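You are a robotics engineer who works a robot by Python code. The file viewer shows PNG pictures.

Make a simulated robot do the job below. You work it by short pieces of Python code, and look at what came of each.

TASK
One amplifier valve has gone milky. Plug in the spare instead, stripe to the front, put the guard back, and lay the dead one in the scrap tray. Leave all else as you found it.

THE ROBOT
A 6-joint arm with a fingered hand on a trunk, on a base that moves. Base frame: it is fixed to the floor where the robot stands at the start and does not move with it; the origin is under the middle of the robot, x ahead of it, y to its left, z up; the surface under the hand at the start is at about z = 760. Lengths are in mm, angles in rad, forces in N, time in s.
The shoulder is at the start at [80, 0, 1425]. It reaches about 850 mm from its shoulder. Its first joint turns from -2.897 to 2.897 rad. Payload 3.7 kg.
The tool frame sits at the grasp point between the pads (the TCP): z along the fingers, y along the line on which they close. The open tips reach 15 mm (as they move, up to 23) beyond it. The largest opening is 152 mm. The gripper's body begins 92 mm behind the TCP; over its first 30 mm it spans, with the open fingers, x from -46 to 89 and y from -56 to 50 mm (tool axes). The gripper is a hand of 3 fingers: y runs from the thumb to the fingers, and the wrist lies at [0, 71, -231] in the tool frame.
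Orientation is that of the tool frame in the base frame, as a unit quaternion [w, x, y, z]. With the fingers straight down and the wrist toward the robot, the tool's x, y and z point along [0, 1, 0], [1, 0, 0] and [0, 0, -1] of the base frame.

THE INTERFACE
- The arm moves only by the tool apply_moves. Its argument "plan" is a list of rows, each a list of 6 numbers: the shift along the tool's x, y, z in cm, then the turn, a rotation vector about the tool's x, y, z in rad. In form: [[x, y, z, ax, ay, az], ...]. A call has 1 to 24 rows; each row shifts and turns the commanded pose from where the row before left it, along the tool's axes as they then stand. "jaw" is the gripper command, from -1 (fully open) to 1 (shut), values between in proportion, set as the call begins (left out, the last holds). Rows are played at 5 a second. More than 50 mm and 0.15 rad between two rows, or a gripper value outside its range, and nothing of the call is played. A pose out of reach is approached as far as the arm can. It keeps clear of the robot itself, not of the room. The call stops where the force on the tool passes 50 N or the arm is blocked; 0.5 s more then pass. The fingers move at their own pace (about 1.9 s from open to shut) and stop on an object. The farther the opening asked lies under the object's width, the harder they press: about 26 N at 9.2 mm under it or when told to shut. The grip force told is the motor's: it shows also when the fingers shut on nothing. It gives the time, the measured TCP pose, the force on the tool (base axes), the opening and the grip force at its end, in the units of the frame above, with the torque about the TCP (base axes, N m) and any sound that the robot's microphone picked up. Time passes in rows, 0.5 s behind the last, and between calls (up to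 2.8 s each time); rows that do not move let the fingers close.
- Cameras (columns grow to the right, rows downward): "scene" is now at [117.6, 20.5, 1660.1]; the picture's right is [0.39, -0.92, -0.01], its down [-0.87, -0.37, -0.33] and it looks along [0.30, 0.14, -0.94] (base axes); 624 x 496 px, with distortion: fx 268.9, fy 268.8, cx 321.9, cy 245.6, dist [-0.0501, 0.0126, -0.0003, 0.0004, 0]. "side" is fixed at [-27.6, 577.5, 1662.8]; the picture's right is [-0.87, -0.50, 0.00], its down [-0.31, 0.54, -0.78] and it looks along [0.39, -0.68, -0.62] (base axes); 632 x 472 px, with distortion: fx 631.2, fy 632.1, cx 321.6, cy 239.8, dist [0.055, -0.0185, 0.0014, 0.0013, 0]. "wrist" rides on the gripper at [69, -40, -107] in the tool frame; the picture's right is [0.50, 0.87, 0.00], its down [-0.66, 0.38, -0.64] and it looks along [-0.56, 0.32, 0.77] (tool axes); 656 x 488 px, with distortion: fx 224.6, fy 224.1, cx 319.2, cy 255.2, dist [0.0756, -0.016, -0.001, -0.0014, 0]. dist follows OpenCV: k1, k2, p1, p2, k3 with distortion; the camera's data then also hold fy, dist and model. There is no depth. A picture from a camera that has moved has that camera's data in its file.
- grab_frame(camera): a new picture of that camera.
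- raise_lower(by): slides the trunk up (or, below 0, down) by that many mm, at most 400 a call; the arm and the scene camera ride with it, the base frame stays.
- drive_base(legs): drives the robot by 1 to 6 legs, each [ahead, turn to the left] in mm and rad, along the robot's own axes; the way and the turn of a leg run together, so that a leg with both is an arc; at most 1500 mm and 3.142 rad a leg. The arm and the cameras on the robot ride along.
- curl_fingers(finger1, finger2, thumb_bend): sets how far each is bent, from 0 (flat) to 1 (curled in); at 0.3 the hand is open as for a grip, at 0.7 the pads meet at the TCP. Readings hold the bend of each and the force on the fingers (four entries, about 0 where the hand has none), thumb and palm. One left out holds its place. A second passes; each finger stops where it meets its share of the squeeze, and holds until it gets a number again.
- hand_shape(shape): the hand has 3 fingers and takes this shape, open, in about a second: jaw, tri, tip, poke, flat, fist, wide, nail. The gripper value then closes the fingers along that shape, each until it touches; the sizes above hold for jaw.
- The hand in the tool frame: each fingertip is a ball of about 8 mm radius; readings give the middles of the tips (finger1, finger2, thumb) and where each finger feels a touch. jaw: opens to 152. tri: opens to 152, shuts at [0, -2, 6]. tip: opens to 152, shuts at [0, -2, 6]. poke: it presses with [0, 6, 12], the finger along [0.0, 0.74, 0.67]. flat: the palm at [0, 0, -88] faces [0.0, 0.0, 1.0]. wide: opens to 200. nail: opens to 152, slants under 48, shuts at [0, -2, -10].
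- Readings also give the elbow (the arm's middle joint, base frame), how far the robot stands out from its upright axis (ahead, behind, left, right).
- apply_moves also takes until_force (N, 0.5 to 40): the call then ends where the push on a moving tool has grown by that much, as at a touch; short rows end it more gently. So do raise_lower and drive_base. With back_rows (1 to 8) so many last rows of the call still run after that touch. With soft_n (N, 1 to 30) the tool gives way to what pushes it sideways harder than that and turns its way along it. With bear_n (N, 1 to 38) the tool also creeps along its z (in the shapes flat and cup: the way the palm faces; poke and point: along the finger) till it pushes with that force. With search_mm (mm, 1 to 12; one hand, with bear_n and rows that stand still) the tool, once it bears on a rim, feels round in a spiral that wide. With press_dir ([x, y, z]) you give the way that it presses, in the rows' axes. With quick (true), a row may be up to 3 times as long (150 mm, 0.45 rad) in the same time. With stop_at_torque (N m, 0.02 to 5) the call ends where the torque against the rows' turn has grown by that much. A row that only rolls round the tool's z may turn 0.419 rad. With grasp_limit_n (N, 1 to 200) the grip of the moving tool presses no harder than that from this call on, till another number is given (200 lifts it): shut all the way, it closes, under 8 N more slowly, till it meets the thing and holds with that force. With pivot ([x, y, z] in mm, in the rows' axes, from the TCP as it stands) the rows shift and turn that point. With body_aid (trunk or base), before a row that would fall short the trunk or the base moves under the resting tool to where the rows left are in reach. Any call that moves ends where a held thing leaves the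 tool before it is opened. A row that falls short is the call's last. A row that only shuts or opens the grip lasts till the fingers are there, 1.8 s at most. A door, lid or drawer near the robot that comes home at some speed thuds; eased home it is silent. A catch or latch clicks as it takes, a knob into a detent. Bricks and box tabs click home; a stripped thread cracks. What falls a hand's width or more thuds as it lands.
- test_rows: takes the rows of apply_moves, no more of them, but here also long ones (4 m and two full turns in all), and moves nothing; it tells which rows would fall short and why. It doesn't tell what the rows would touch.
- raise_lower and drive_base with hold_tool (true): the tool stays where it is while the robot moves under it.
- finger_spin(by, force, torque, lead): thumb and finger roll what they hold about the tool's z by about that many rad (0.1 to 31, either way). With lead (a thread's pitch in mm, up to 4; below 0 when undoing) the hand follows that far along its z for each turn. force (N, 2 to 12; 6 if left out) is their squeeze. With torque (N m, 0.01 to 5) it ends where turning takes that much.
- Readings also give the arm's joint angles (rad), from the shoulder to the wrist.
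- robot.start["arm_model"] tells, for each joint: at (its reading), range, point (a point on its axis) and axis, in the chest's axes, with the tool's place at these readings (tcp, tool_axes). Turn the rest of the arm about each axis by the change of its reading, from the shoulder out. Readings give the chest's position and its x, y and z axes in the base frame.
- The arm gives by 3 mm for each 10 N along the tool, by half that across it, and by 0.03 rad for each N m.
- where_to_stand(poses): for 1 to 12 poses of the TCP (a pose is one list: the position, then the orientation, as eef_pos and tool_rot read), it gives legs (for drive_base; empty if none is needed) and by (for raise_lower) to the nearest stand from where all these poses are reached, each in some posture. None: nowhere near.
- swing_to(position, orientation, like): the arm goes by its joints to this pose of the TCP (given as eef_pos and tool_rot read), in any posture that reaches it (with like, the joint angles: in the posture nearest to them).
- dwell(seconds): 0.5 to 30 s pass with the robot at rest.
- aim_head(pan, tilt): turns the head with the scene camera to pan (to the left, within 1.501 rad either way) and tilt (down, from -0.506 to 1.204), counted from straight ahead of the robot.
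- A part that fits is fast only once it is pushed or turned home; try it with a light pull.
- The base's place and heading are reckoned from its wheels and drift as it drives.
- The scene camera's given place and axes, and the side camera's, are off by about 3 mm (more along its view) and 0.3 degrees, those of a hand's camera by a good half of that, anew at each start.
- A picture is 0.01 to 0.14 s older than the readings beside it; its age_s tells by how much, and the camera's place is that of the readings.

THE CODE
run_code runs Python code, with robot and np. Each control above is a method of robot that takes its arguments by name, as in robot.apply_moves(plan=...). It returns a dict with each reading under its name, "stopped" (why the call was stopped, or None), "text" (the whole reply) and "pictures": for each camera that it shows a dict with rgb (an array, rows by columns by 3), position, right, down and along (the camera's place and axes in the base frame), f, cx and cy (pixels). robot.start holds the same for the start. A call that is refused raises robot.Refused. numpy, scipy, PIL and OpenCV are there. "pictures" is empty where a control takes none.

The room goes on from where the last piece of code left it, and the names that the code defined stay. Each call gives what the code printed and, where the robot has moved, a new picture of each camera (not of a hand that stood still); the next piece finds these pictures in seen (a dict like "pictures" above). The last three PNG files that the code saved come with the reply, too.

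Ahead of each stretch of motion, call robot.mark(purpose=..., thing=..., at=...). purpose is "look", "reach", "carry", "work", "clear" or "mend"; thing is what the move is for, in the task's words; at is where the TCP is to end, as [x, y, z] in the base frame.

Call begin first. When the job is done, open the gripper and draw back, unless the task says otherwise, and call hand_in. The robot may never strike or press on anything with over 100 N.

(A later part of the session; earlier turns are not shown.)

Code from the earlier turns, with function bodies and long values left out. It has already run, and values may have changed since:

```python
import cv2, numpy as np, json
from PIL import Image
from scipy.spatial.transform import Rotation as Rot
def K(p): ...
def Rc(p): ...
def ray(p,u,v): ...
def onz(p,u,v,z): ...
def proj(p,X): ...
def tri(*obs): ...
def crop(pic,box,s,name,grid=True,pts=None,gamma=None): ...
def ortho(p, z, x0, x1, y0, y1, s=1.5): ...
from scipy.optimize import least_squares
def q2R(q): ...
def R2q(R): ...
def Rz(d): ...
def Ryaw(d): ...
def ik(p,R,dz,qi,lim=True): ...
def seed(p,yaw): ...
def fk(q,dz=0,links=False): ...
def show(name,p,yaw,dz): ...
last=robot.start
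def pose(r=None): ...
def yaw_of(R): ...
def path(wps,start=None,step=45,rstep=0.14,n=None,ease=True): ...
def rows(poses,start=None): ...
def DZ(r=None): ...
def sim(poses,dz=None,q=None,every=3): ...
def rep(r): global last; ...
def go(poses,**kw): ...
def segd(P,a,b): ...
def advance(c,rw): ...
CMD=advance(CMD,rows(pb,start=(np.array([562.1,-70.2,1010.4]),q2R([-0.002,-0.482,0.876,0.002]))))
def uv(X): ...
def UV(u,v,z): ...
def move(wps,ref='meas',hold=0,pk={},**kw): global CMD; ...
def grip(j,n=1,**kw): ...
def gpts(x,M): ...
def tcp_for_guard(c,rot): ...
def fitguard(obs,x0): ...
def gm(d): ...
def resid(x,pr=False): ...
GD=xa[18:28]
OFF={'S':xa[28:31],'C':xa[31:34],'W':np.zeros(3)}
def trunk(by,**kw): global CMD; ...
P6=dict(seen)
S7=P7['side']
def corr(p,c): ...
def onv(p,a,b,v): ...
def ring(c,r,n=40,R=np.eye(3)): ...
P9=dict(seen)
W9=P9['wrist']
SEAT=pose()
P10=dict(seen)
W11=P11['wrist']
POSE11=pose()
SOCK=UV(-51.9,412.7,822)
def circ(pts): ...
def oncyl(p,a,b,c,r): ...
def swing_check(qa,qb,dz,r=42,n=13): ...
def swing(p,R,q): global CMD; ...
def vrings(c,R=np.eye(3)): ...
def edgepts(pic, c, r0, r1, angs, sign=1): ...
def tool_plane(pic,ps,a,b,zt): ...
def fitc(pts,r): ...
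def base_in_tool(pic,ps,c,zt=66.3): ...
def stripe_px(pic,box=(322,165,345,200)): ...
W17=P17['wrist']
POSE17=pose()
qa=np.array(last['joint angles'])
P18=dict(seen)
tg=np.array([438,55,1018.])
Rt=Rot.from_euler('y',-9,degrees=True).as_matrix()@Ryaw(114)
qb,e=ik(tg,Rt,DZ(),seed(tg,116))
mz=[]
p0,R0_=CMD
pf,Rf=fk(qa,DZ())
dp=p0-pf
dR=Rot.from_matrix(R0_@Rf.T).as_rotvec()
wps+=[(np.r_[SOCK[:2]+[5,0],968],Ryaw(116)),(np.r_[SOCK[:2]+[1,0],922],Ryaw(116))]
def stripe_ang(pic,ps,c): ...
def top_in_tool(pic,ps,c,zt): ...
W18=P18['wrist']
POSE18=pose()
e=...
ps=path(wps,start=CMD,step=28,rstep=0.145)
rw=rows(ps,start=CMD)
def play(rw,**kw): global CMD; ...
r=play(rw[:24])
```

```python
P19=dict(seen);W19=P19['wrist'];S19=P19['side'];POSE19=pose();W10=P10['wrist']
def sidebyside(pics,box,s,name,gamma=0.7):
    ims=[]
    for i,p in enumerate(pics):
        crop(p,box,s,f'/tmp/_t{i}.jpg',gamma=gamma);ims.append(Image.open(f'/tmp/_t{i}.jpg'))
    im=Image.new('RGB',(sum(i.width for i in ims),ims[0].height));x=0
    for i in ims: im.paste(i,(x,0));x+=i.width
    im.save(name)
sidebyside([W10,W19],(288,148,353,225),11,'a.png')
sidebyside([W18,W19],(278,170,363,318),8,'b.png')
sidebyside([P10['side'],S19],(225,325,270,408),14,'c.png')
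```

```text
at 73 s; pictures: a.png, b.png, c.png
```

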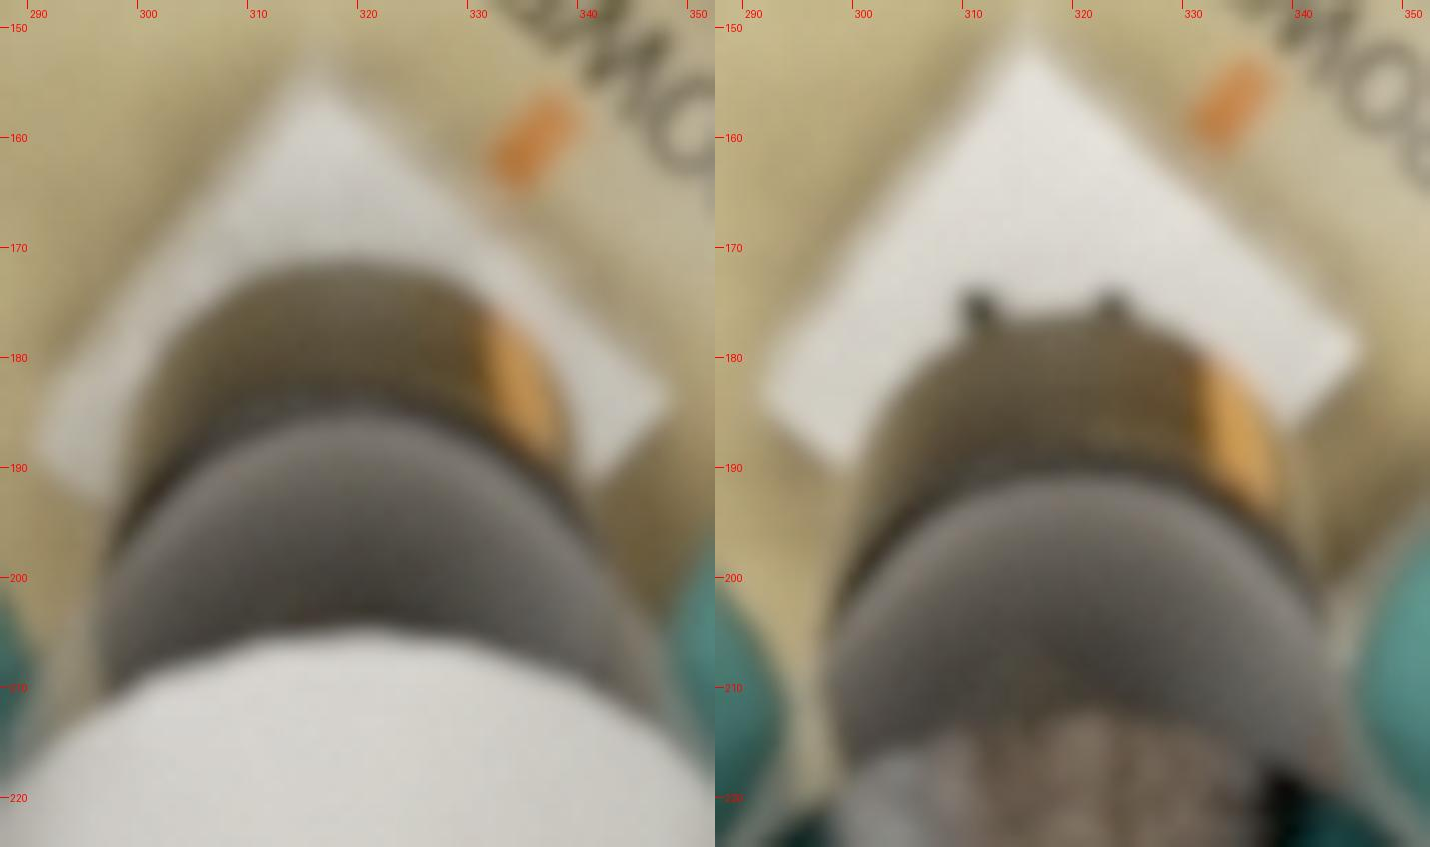

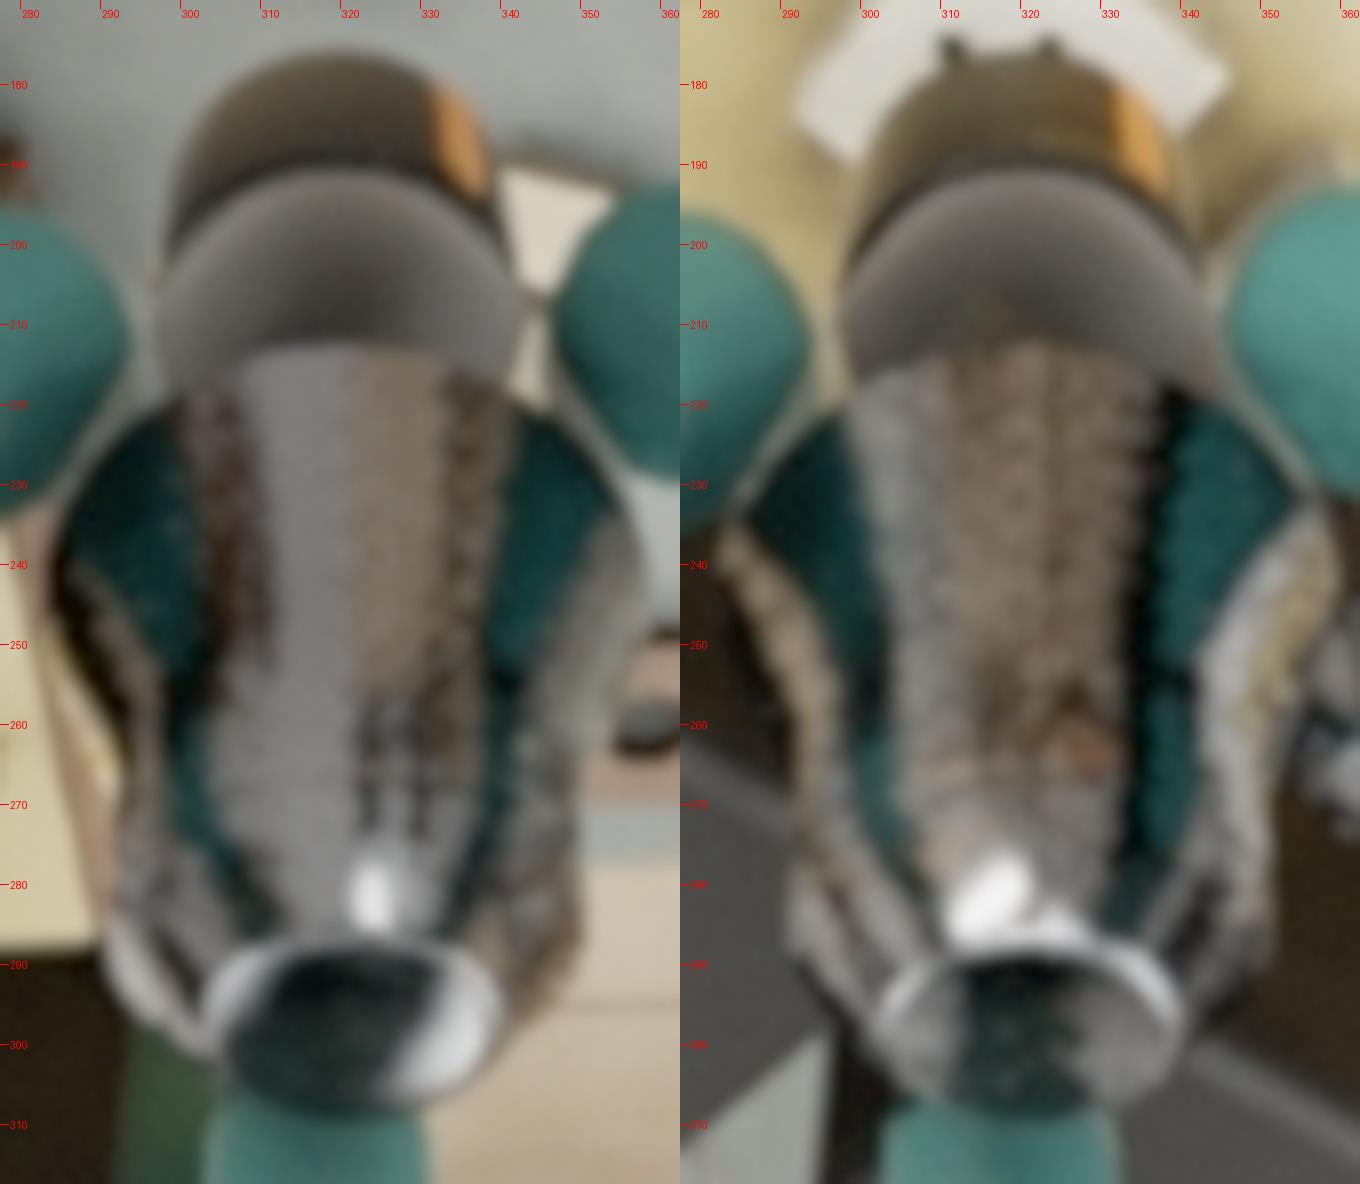

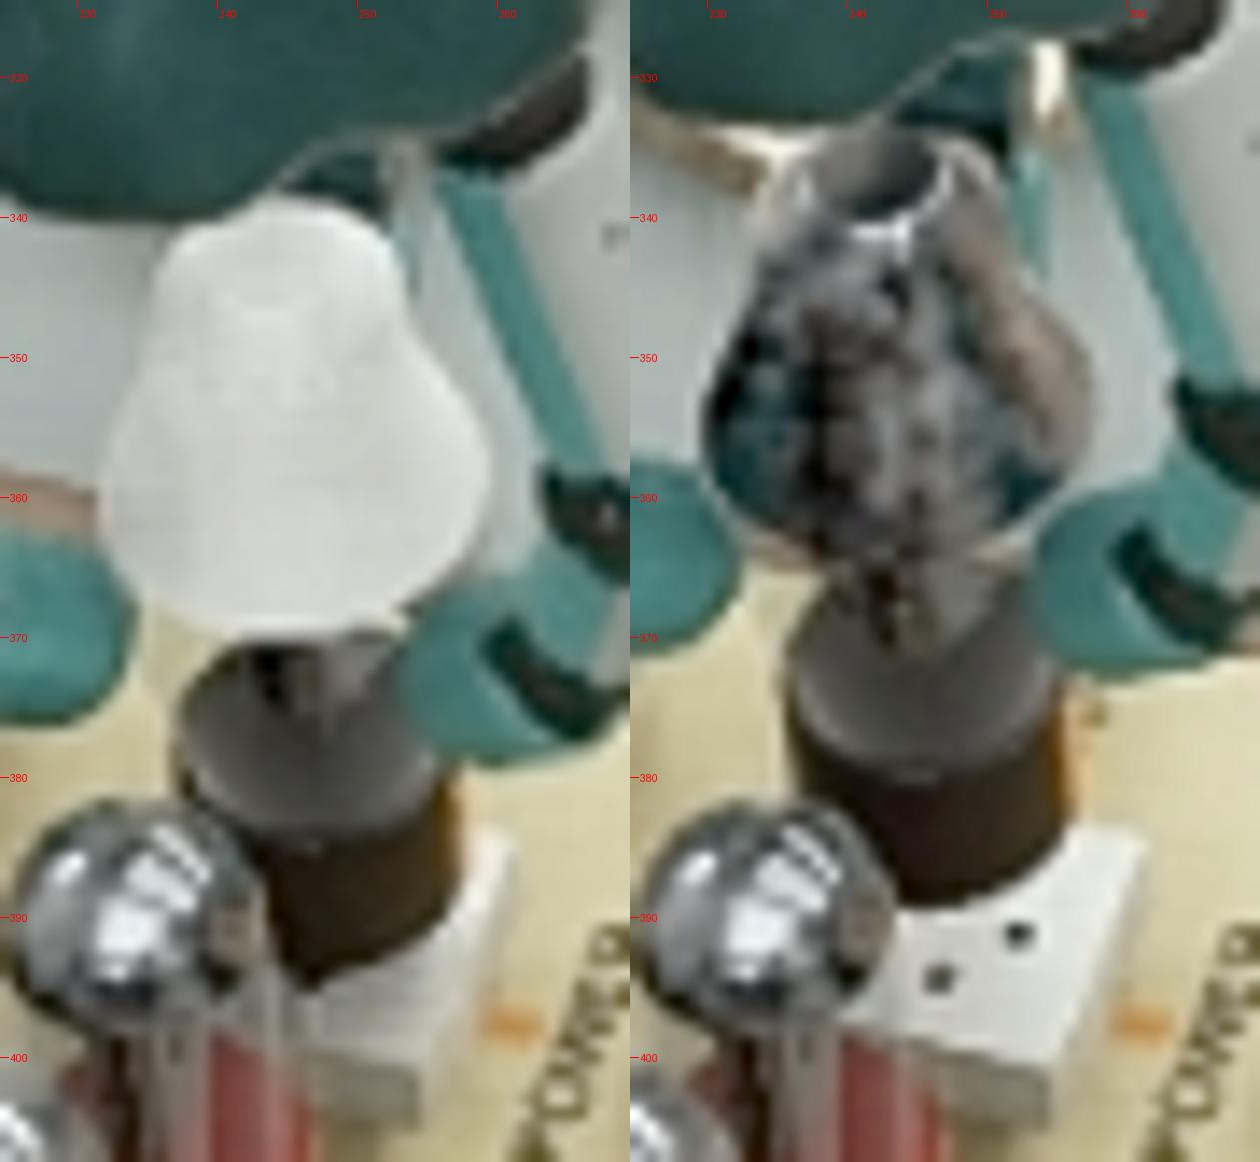

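```python
p,R=pose();d=np.array([-0.7,-2.1,0])
robot.mark(purpose='work',thing='spare valve',at=[412.6,58.2,887])
ps=[(p+d*f+[0,0,-h],R) for f,h in [(0.6,4),(1,8),(1,10.5),(1,12.5),(1,14.5),(1,16.5),(1,18.5),(1,20.5),(1,23),(1,25.5),(1,28)]]
play(rows(ps),until_force=3)
print(last['text'])
```

```text
t 75.3 stop stopped in row 8: the force on the tool changed by as much as was asked; the commanded pose now lies on the row's line, as far along as the tool got pos [412.4  56.9 899.6] yaw 116.0 z [0.001, 0.004, -1.0] F [1.9, 0.3, -0.6] T [0.01, -0.07, 0.0] w 40.6 grip 26.2 q [-0.412, 0.009, 0.0, 1.813, -0.714, -1.717, -1.752] dz 19.0
time: 75.3
eef_pos: [412.4, 56.9, 899.6]
tool_rot: [0.001, -0.225, 0.974, 0.002]
contact_force: [1.9, 0.3, -0.6]
torque: [0.01, -0.07, 0.0]
width: 40.6
grip_force: 26.2
shape: jaw
bend: [0.6, 0.6, 0.6]
finger forces: [25.4, 22.8, 0.0, 0.0, 21.5, 0.0]
fingertips: [[23.6, 14.1, 5.4], [-23.9, 14.0, 5.5], [0.2, -23.7, 4.9]]
touch: [[19.5, 11.0, 5.3], [-19.2, 11.8, 5.8], [0.5, -19.3, 5.1]]
joint angles: [-0.412, 0.009, 0.0, 1.813, -0.714, -1.717, -1.752]
elbow: [114.0, 14.4, 1103.8]
joints allow a turn about the tool's z of: [0.524, -1.047]
trunk travel left (down, up): [-804.0, 36.0]
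robot x, y, heading: [1.9, -1.2, -0.005]
stands out: [464.0, 267.0, 304.0, 304.0]
chest position: [33.2, -0.2, 1447.6]
chest axes: [[0.9997, 0.0, -0.0225], [0.0, 1.0, 0.0003], [0.0225, -0.0003, 0.9997]]
head pan, tilt: [0.405, 1.213]
stopped in row 8: the force on the tool changed by as much as was asked; the commanded pose now lies on the row's line, as far along as the tool got
at 75 s; pictures: scene, wrist, side
```

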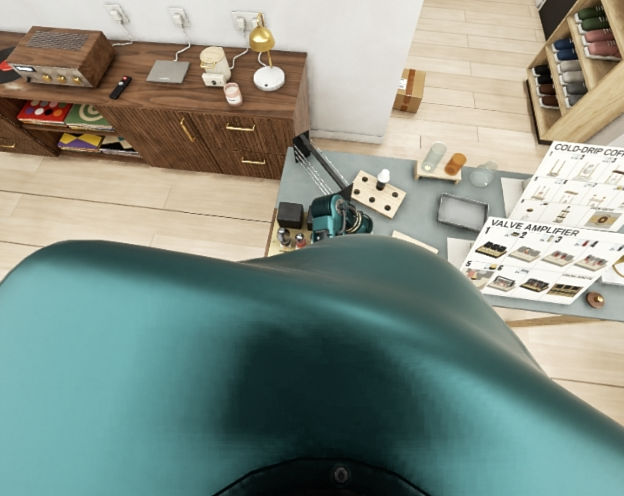

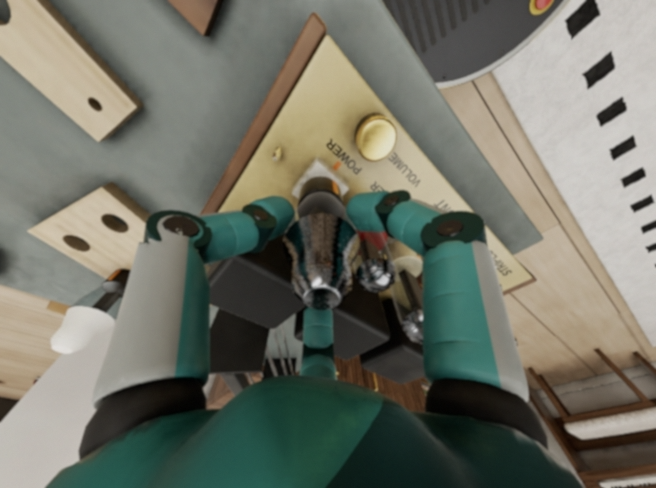

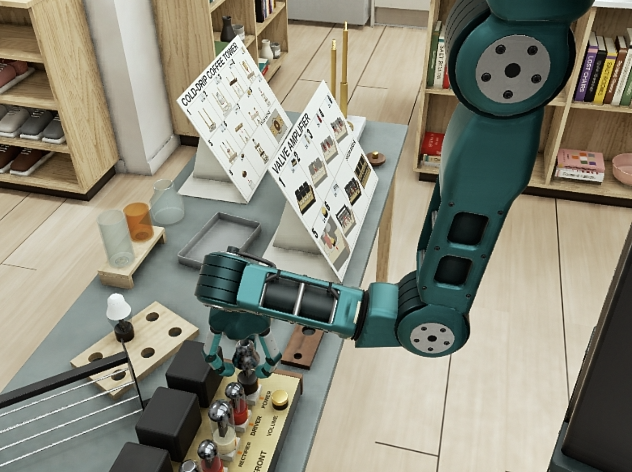

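```python
P20=dict(seen);W20=P20['wrist'];S20=P20['side']
sidebyside([W10,W20],(286,148,353,225),10,'a.png')
sidebyside([P10['side'],S20],(228,360,270,408),16,'c.png')
# sub-pixel shifts: surroundings versus the valve base
def shift(a,b,box,mask=None):
    A=cv2.GaussianBlur(a['rgb'].astype(np.float32),(0,0),0.6);B=cv2.GaussianBlur(b['rgb'].astype(np.float32),(0,0),0.6)
    xs,ys=np.meshgrid(np.arange(box[0],box[2],dtype=np.float32),np.arange(box[1],box[3],dtype=np.float32))
    t=A[box[1]:box[3],box[0]:box[2]];best=(-2,)
    m=np.ones(xs.shape,bool) if mask is None else mask(xs,ys)
    tt=t[m]-t[m].mean(0)
    for dx in np.arange(-4,4.01,0.1):
        for dy in np.arange(-4,9.01,0.1):
            w=cv2.remap(B,xs+np.float32(dx),ys+np.float32(dy),cv2.INTER_CUBIC)[m];w=w-w.mean(0)
            c=(w*tt).sum()/np.sqrt((w*w).sum()*(tt*tt).sum())
            if c>best[0]: best=(round(float(c),4),round(dx,2),round(dy,2))
    return best
print('wrist mark+text',shift(W10,W20,(326,138,362,168)))
print('wrist socket L',shift(W10,W20,(284,178,297,192)),'R',shift(W10,W20,(341,176,352,189)),'tip',shift(W10,W20,(304,150,328,166)))
print('wrist base top edge',shift(W10,W20,(300,180,331,200)),'stripe',shift(W10,W20,(328,178,339,192)))
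print('side base',shift(P10['side'],S20,(244,379,259,393)),'side mark',shift(P10['side'],S20,(256,393,275,405)))
```

```text
wrist mark+text (0.9604, np.float64(0.2), np.float64(5.1))
wrist socket L (0.9718, np.float64(1.0), np.float64(4.6)) R (0.9937, np.float64(0.3), np.float64(4.4)) tip (0.9924, np.float64(0.3), np.float64(5.0))
wrist base top edge (0.9858, np.float64(0.4), np.float64(5.7)) stripe (0.9897, np.float64(0.1), np.float64(5.2))
side base (0.9946, np.float64(0.0), np.float64(0.0)) side mark (0.999, np.float64(0.0), np.float64(0.0))
at 75 s; pictures: a.png, c.png
```

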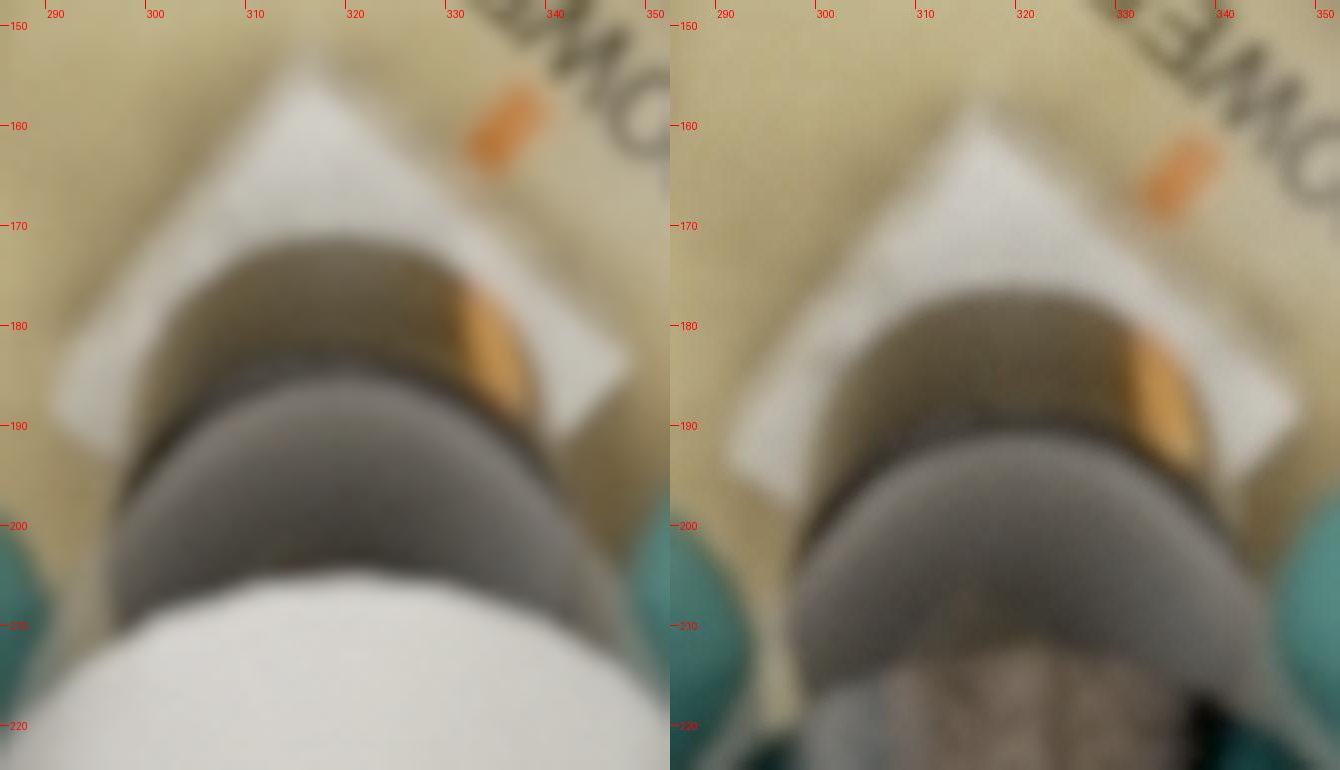

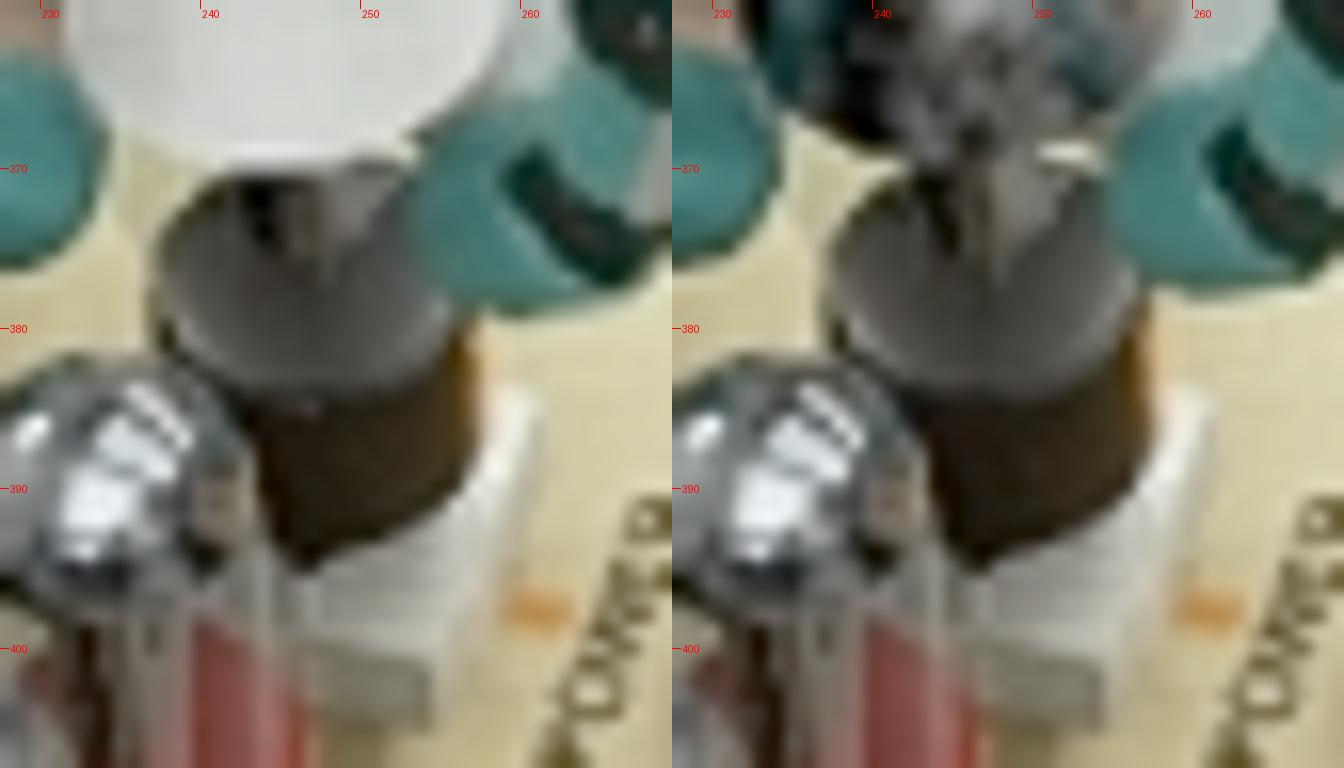

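```python
r=rep(robot.apply_moves(plan=[[0]*6]*4,bear_n=16,search_mm=2.5));CMD=pose()
print(last['text'])
```

```text
t 78.8 stop stopped in row 4: it sank and bears again, or is held from two sides; the commanded pose is now the measured one pos [414.2  58.  887.8] yaw 115.9 z [-0.033, -0.001, -0.999] F [-0.6, 1.7, 1.9] T [0.06, -0.01, 0.0] w 40.7 grip 26.0 q [-0.401, 0.037, 0.0, 1.747, -0.703, -1.709, -1.751] dz 19.0
time: 78.8
eef_pos: [414.2, 58.0, 887.8]
tool_rot: [-0.016, -0.224, 0.975, 0.003]
contact_force: [-0.6, 1.7, 1.9]
mean force: [0.38, -0.07, 6.45]
torque: [0.06, -0.01, 0.0]
width: 40.7
grip_force: 26.0
shape: jaw
bend: [0.6, 0.6, 0.6]
finger forces: [26.0, 23.1, 0.0, 0.0, 20.7, 0.0]
fingertips: [[23.6, 14.1, 5.4], [-23.9, 14.0, 5.5], [0.2, -23.7, 4.9]]
touch: [[19.5, 11.3, 4.9], [-19.1, 12.4, 5.1], [-0.1, -19.3, 4.2]]
joint angles: [-0.401, 0.037, 0.0, 1.747, -0.703, -1.709, -1.751]
elbow: [127.4, 16.4, 1102.9]
joints allow a turn about the tool's z of: [0.524, -1.047]
the tool went since the first touch: [2.5, -0.2, -8.0]
trunk travel left (down, up): [-804.0, 36.0]
robot x, y, heading: [1.9, -1.2, -0.005]
stands out: [470.0, 267.0, 304.0, 304.0]
chest position: [33.3, 0.3, 1445.0]
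chest axes: [[0.9997, 0.0002, -0.0225], [-0.0002, 1.0, -0.0002], [0.0225, 0.0002, 0.9997]]
head pan, tilt: [0.405, 1.213]
heard: snap
stopped in row 4: it sank and bears again, or is held from two sides; the commanded pose is now the measured one
at 79 s; pictures: scene, wrist, side
```

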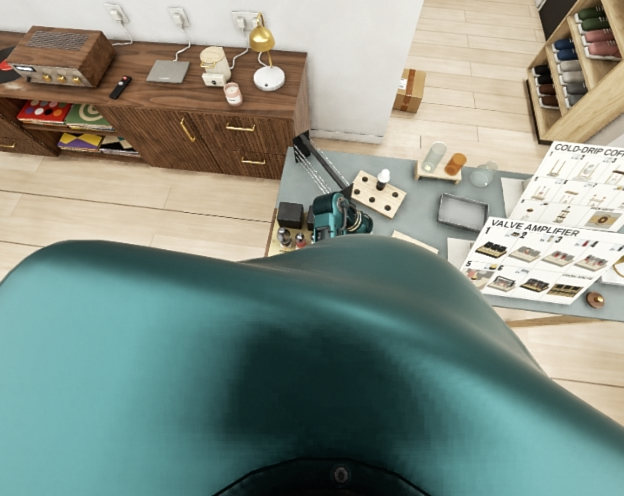

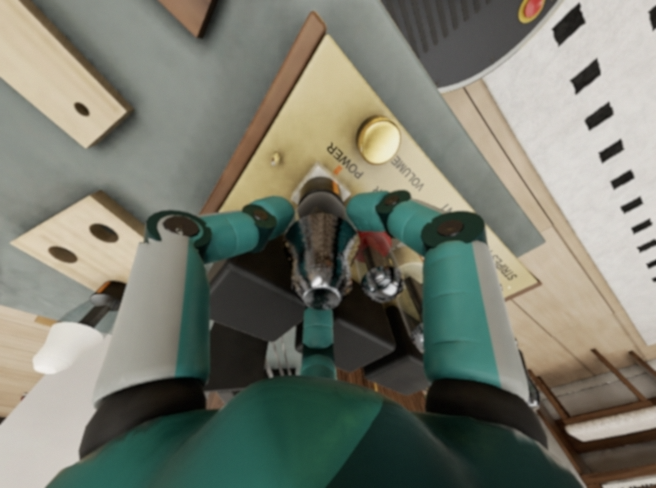

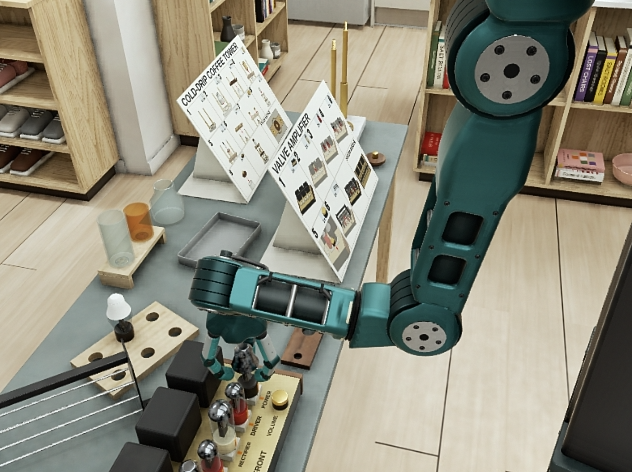

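```python
P21=dict(seen)
sidebyside([P9['side'],P21['side']],(228,340,270,408),14,'a.png')
sidebyside([W9,P21['wrist']],(286,148,353,225),10,'b.png')
print('side base',shift(P9['side'],P21['side'],(245,383,259,398)))
```

```text
side base (0.9776, np.float64(-0.1), np.float64(-0.2))
at 79 s; pictures: a.png, b.png
```

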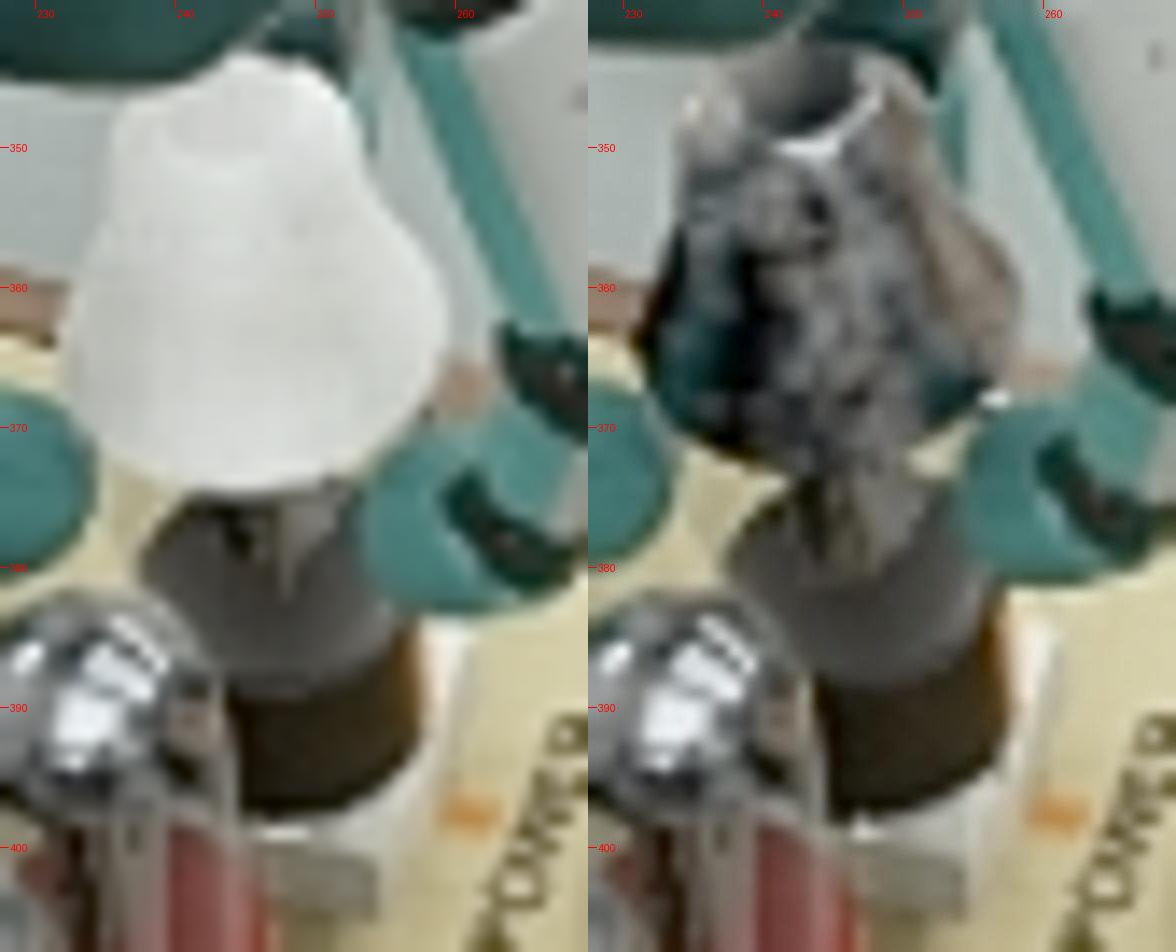

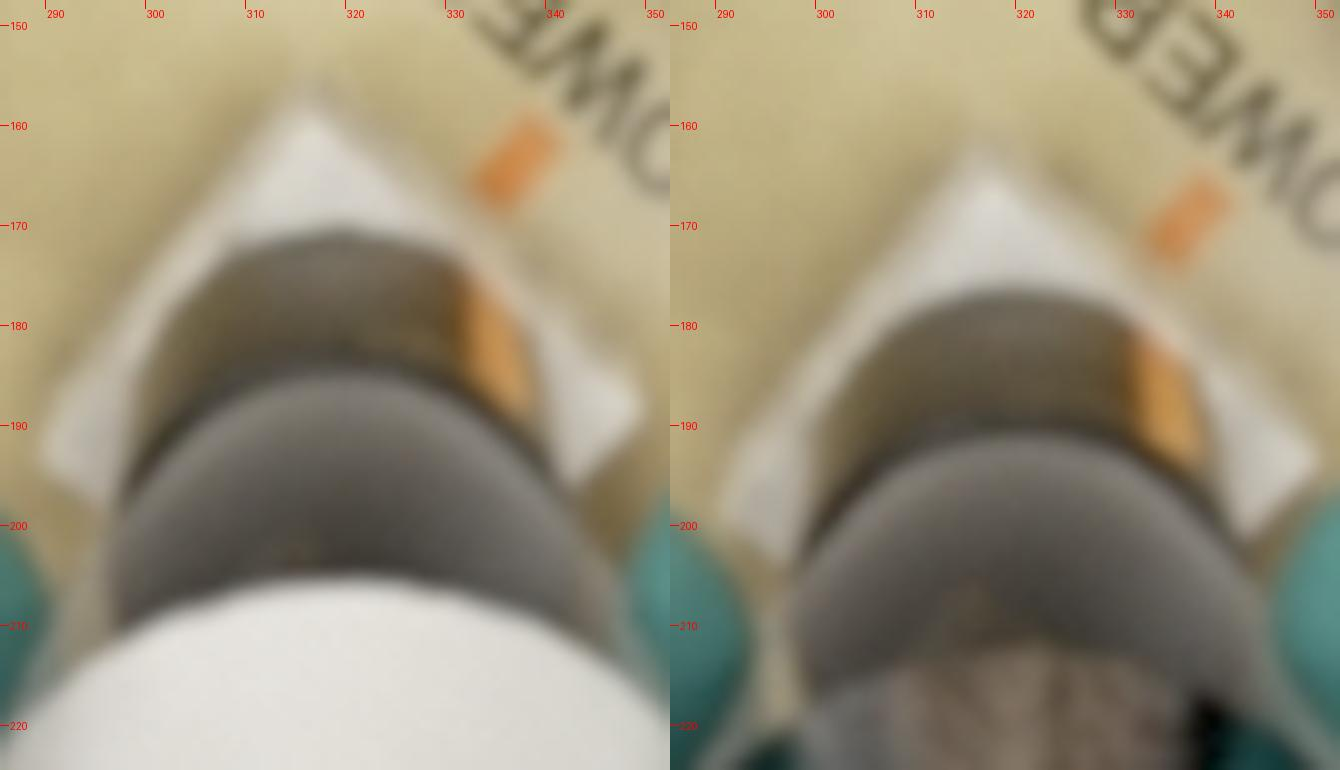

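```python
xg=np.r_[84,703,897.5,0,0,np.radians(48.1)]
G=gpts(xg,gm(GD));names=list(G);pts=np.array([G[k] for k in names])
crop(corr(S7,'S'),(100,330,165,425),11,'a.png',pts=proj(corr(S7,'S'),pts),gamma=0.6)
crop(W18,(135,120,240,225),9,'b.png',pts=proj(W18,pts),gamma=0.6)
crop(P6['wrist'],(185,235,290,375),7,'c.png',pts=proj(P6['wrist'],pts),gamma=0.5)
```

```text
at 79 s; pictures: a.png, b.png, c.png
```

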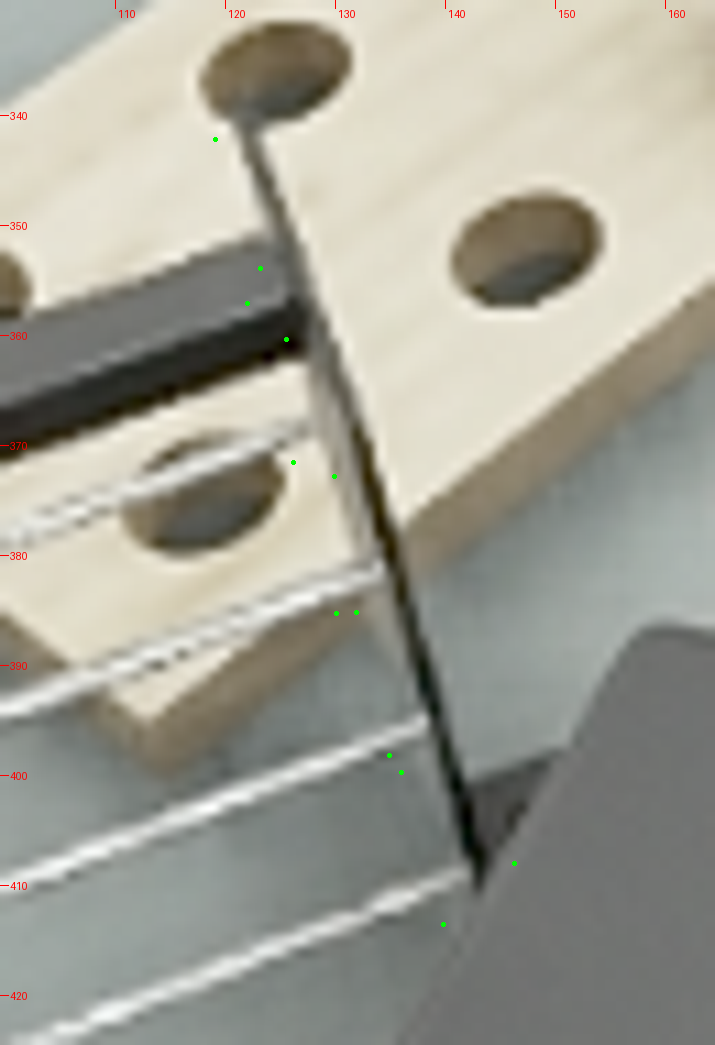

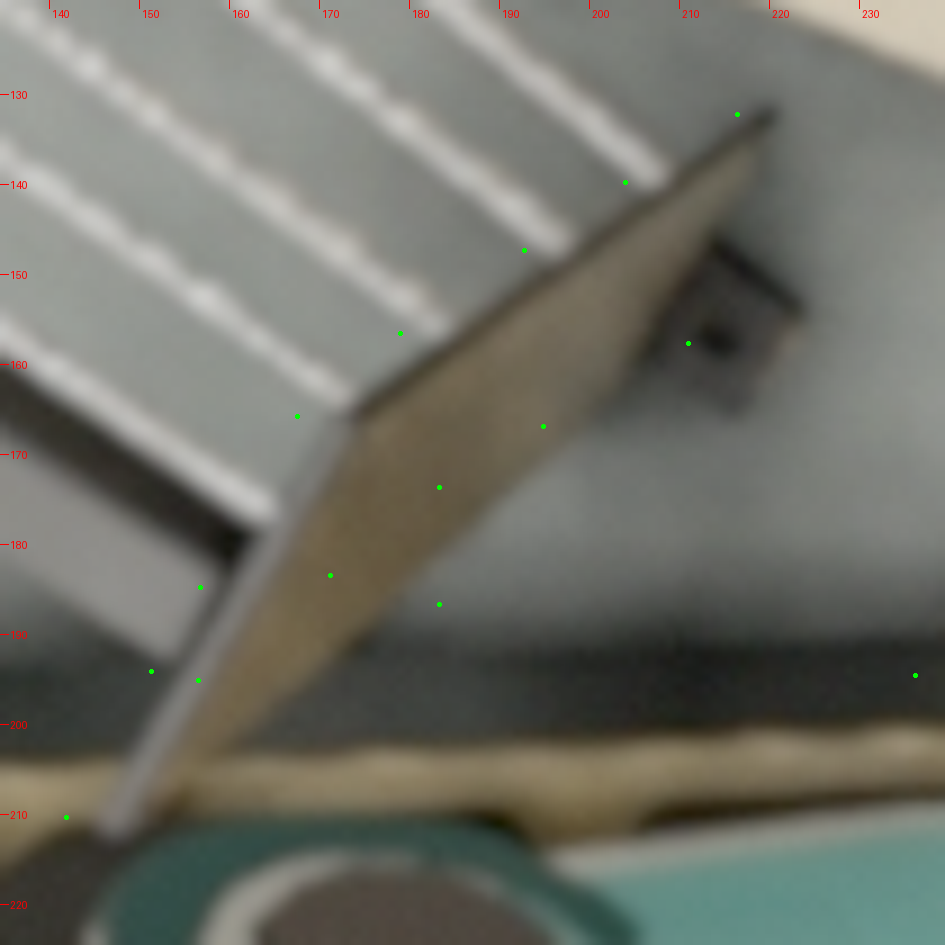

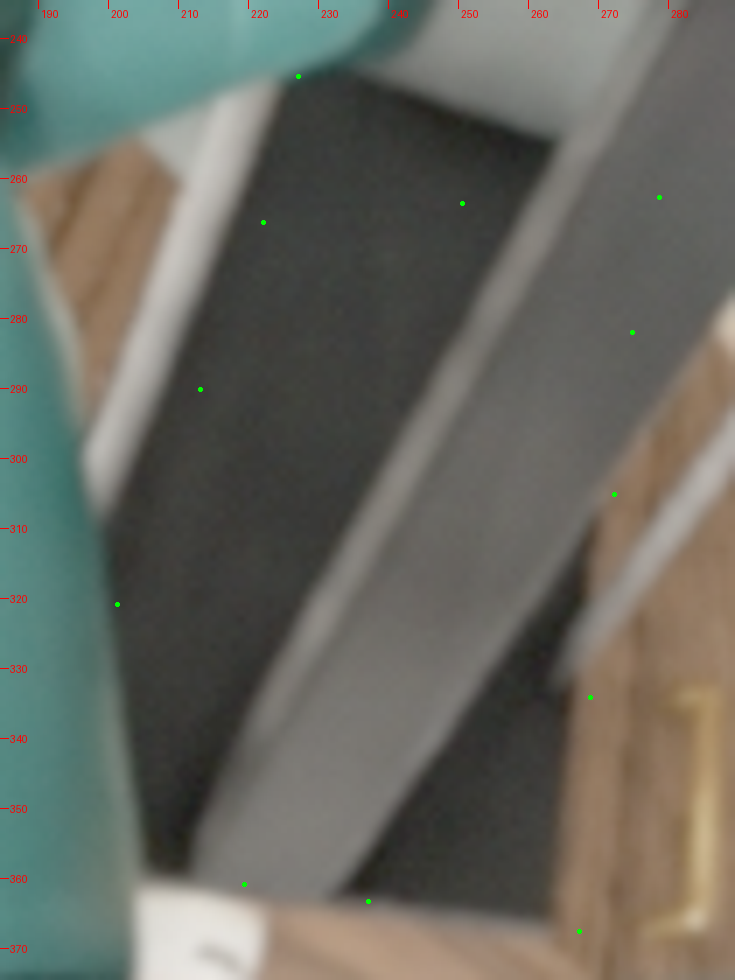

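```python
obsP=[('S',S7,{'Rbt':(121.5,340),'Rb2':(128,368.3),'Rf1':(134.5,381.3),'Rf2':(138.5,395),'Rf3':(142,408.8)}),
('W',W18,{'Rbb':(221,132),'Rbt':(173.5,165.7),'Rft':(147.5,212),'Rhole':(214.3,157.3),'Rb3':(208.5,140),'Rb2':(197.3,147.3),'Rb1':(184,156.3)}),
('W',P6['wrist'],{'Lft':(263.5,366.5),'Lbbar':(213,361.5),'Lfbar':(232,363.3),'Lf1':(264,331)})]
M=gm(GD)
def f(y):
    G=gpts(np.r_[y[:3],0,0,y[3]],M);return np.concatenate([proj(p,G[k]+OFF[c])[0]-v for c,p,d in obsP for k,v in d.items()])
s=least_squares(f,[84,703,897.5,0.84]);yg=s.x;print(yg[:3],np.degrees(yg[3]),np.sqrt(np.mean(s.fun**2)),UV(*yg[:3]))
gyaw=195.5-np.degrees(yg[3]);RGp=Ryaw(gyaw)
GT=UV(*yg[:3])+RGp@[0,8,0]+[0,0,1];print(GT,gyaw,ik(GT,RGp,-200,seed(GT,gyaw)))
robot.mark(purpose='clear',thing='spare valve',at=[414,58,960])
grip(0.2,n=1)
p,R=pose()
robot.mark(purpose='reach',thing='guard',at=GT.round(1).tolist())
move([(np.array([413,59,935.]),Ryaw(116)),(np.array([420,65,968.]),Ryaw(118)),(np.array([480,115,1020.]),Ryaw(127)),(np.r_[GT[:2],1105],RGp)],pk=dict(step=32),jaw=0.26)
s_=robot.grab_frame(camera='side')['pictures']['side'];S22=s_
sidebyside([S7,s_],(228,338,270,408),14,'a.png')
print('side base',shift(S7,s_,(245,383,259,398)))
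```

```text
[ 77.05 703.21 899.46] 48.17990612432129 0.7360145124049049 [657.05 262.17 899.46]
[650.31 266.49 900.46] 147.3200938756787 (array([-0.56,  1.06,  0.  ,  0.85, -0.63, -1.55, -2.11]), np.float64(9.313162635968518e-13))
t 80.2 stop None pos [416.   56.  888.6] yaw 115.9 z [-0.033, -0.001, -0.999] F [-0.1, -0.3, 0.5] T [-0.02, 0.0, 0.0] w 59.6 grip 0.1 q [-0.401, 0.038, 0.0, 1.74, -0.703, -1.707, -1.749] dz 19.0
   tips [[33.0, 18.5, 6.5], [-33.1, 19.1, 6.0], [0.1, -38.9, 6.5]] [0.1, 0.1, 0.0, 0.0, 0.1, 0.1] []
t 83.7 stop None pos [ 650.4  269.  1105.2] yaw 147.0 z [-0.005, -0.007, -1.0] F [-1.0, -0.5, 0.3] T [-0.01, -0.06, 0.0] w 55.2 grip 0.1 q [-0.572, 1.042, 0.0, 0.822, -0.644, -1.531, -2.077] dz 19.0
   rows 15 cmd [ 648.5  268.5 1104.2] 147.3 snd []
side base (0.9943, np.float64(0.0), np.float64(-0.3))
at 84 s; pictures: scene, wrist, side, a.png
```

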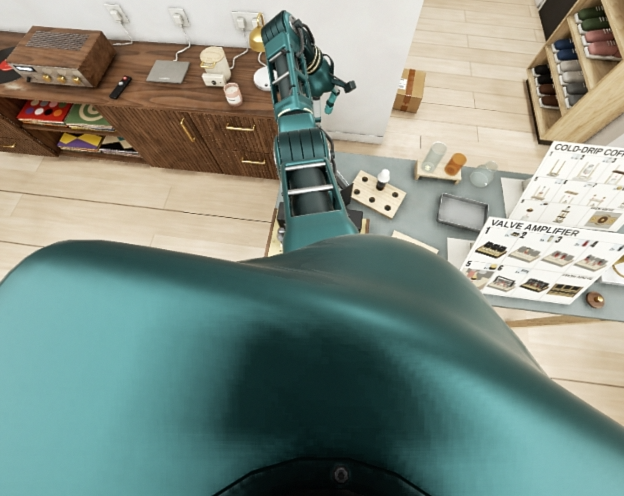

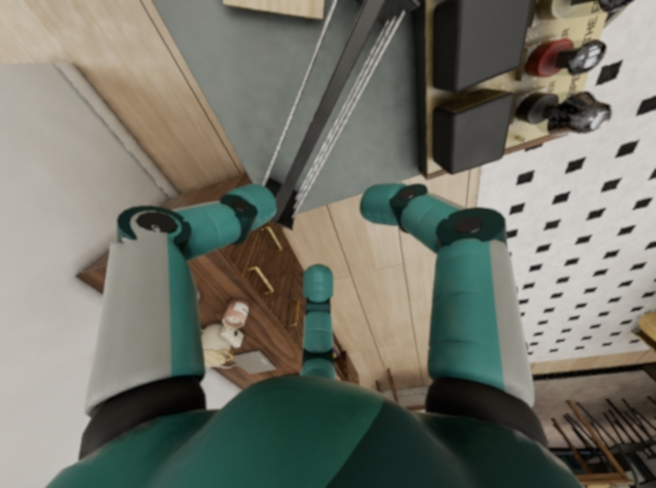

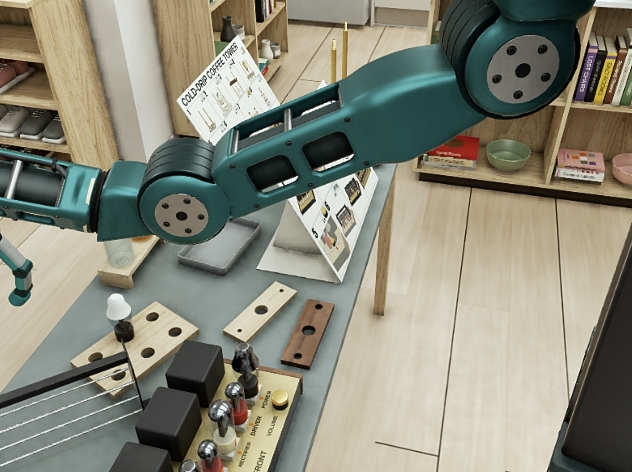

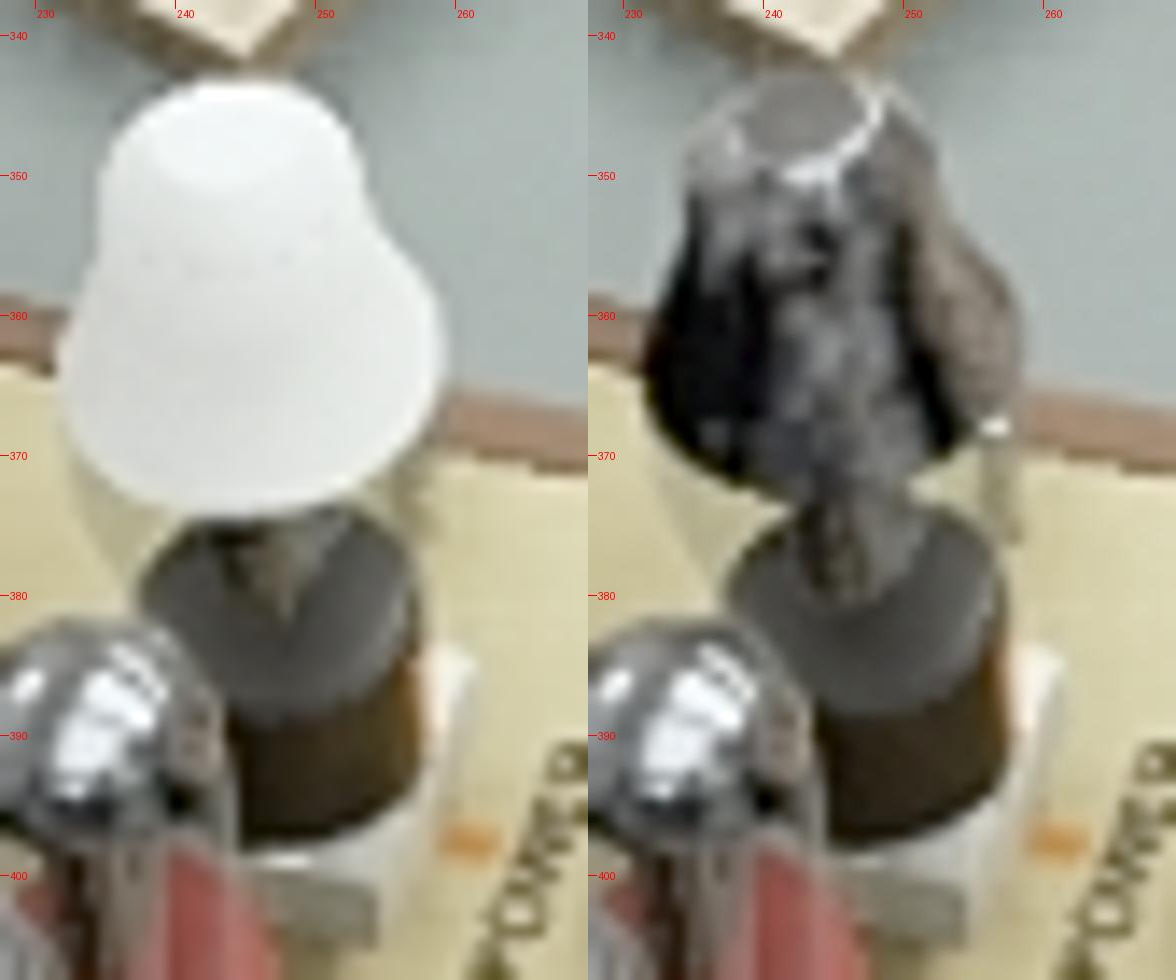

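```python
trunk(-203)
w=robot.grab_frame(camera='wrist')['pictures']['wrist'];W23=w;POSE23=pose()
G=gpts(np.r_[yg[:3],0,0,yg[3]],M)
bar=np.array([G['Lbbar']+(G['Rbbar']-G['Lbbar'])*t for t in np.linspace(0,0.85,18)]+[G['Lfbar']+(G['Rfbar']-G['Lfbar'])*t for t in np.linspace(0,0.85,18)]+[G[k] for k in G if k[0]=='L'])
crop(w,(190,180,400,370),6,'a.png',pts=proj(w,bar),gamma=0.55)
crop(w,(300,0,520,190),6,'b.png',pts=proj(w,bar),gamma=0.55)
```

```text
t 86.8 stop None pos [648.6 267.9 901. ] yaw 147.1 z [-0.003, -0.011, -1.0] F [0.5, -0.1, -0.3] T [0.0, 0.0, 0.02] w 55.2 grip 0.0 q [-0.567, 1.056, 0.0, 0.785, -0.642, -1.508, -2.07] dz -184.0
at 87 s; pictures: scene, wrist, side, a.png, b.png
```

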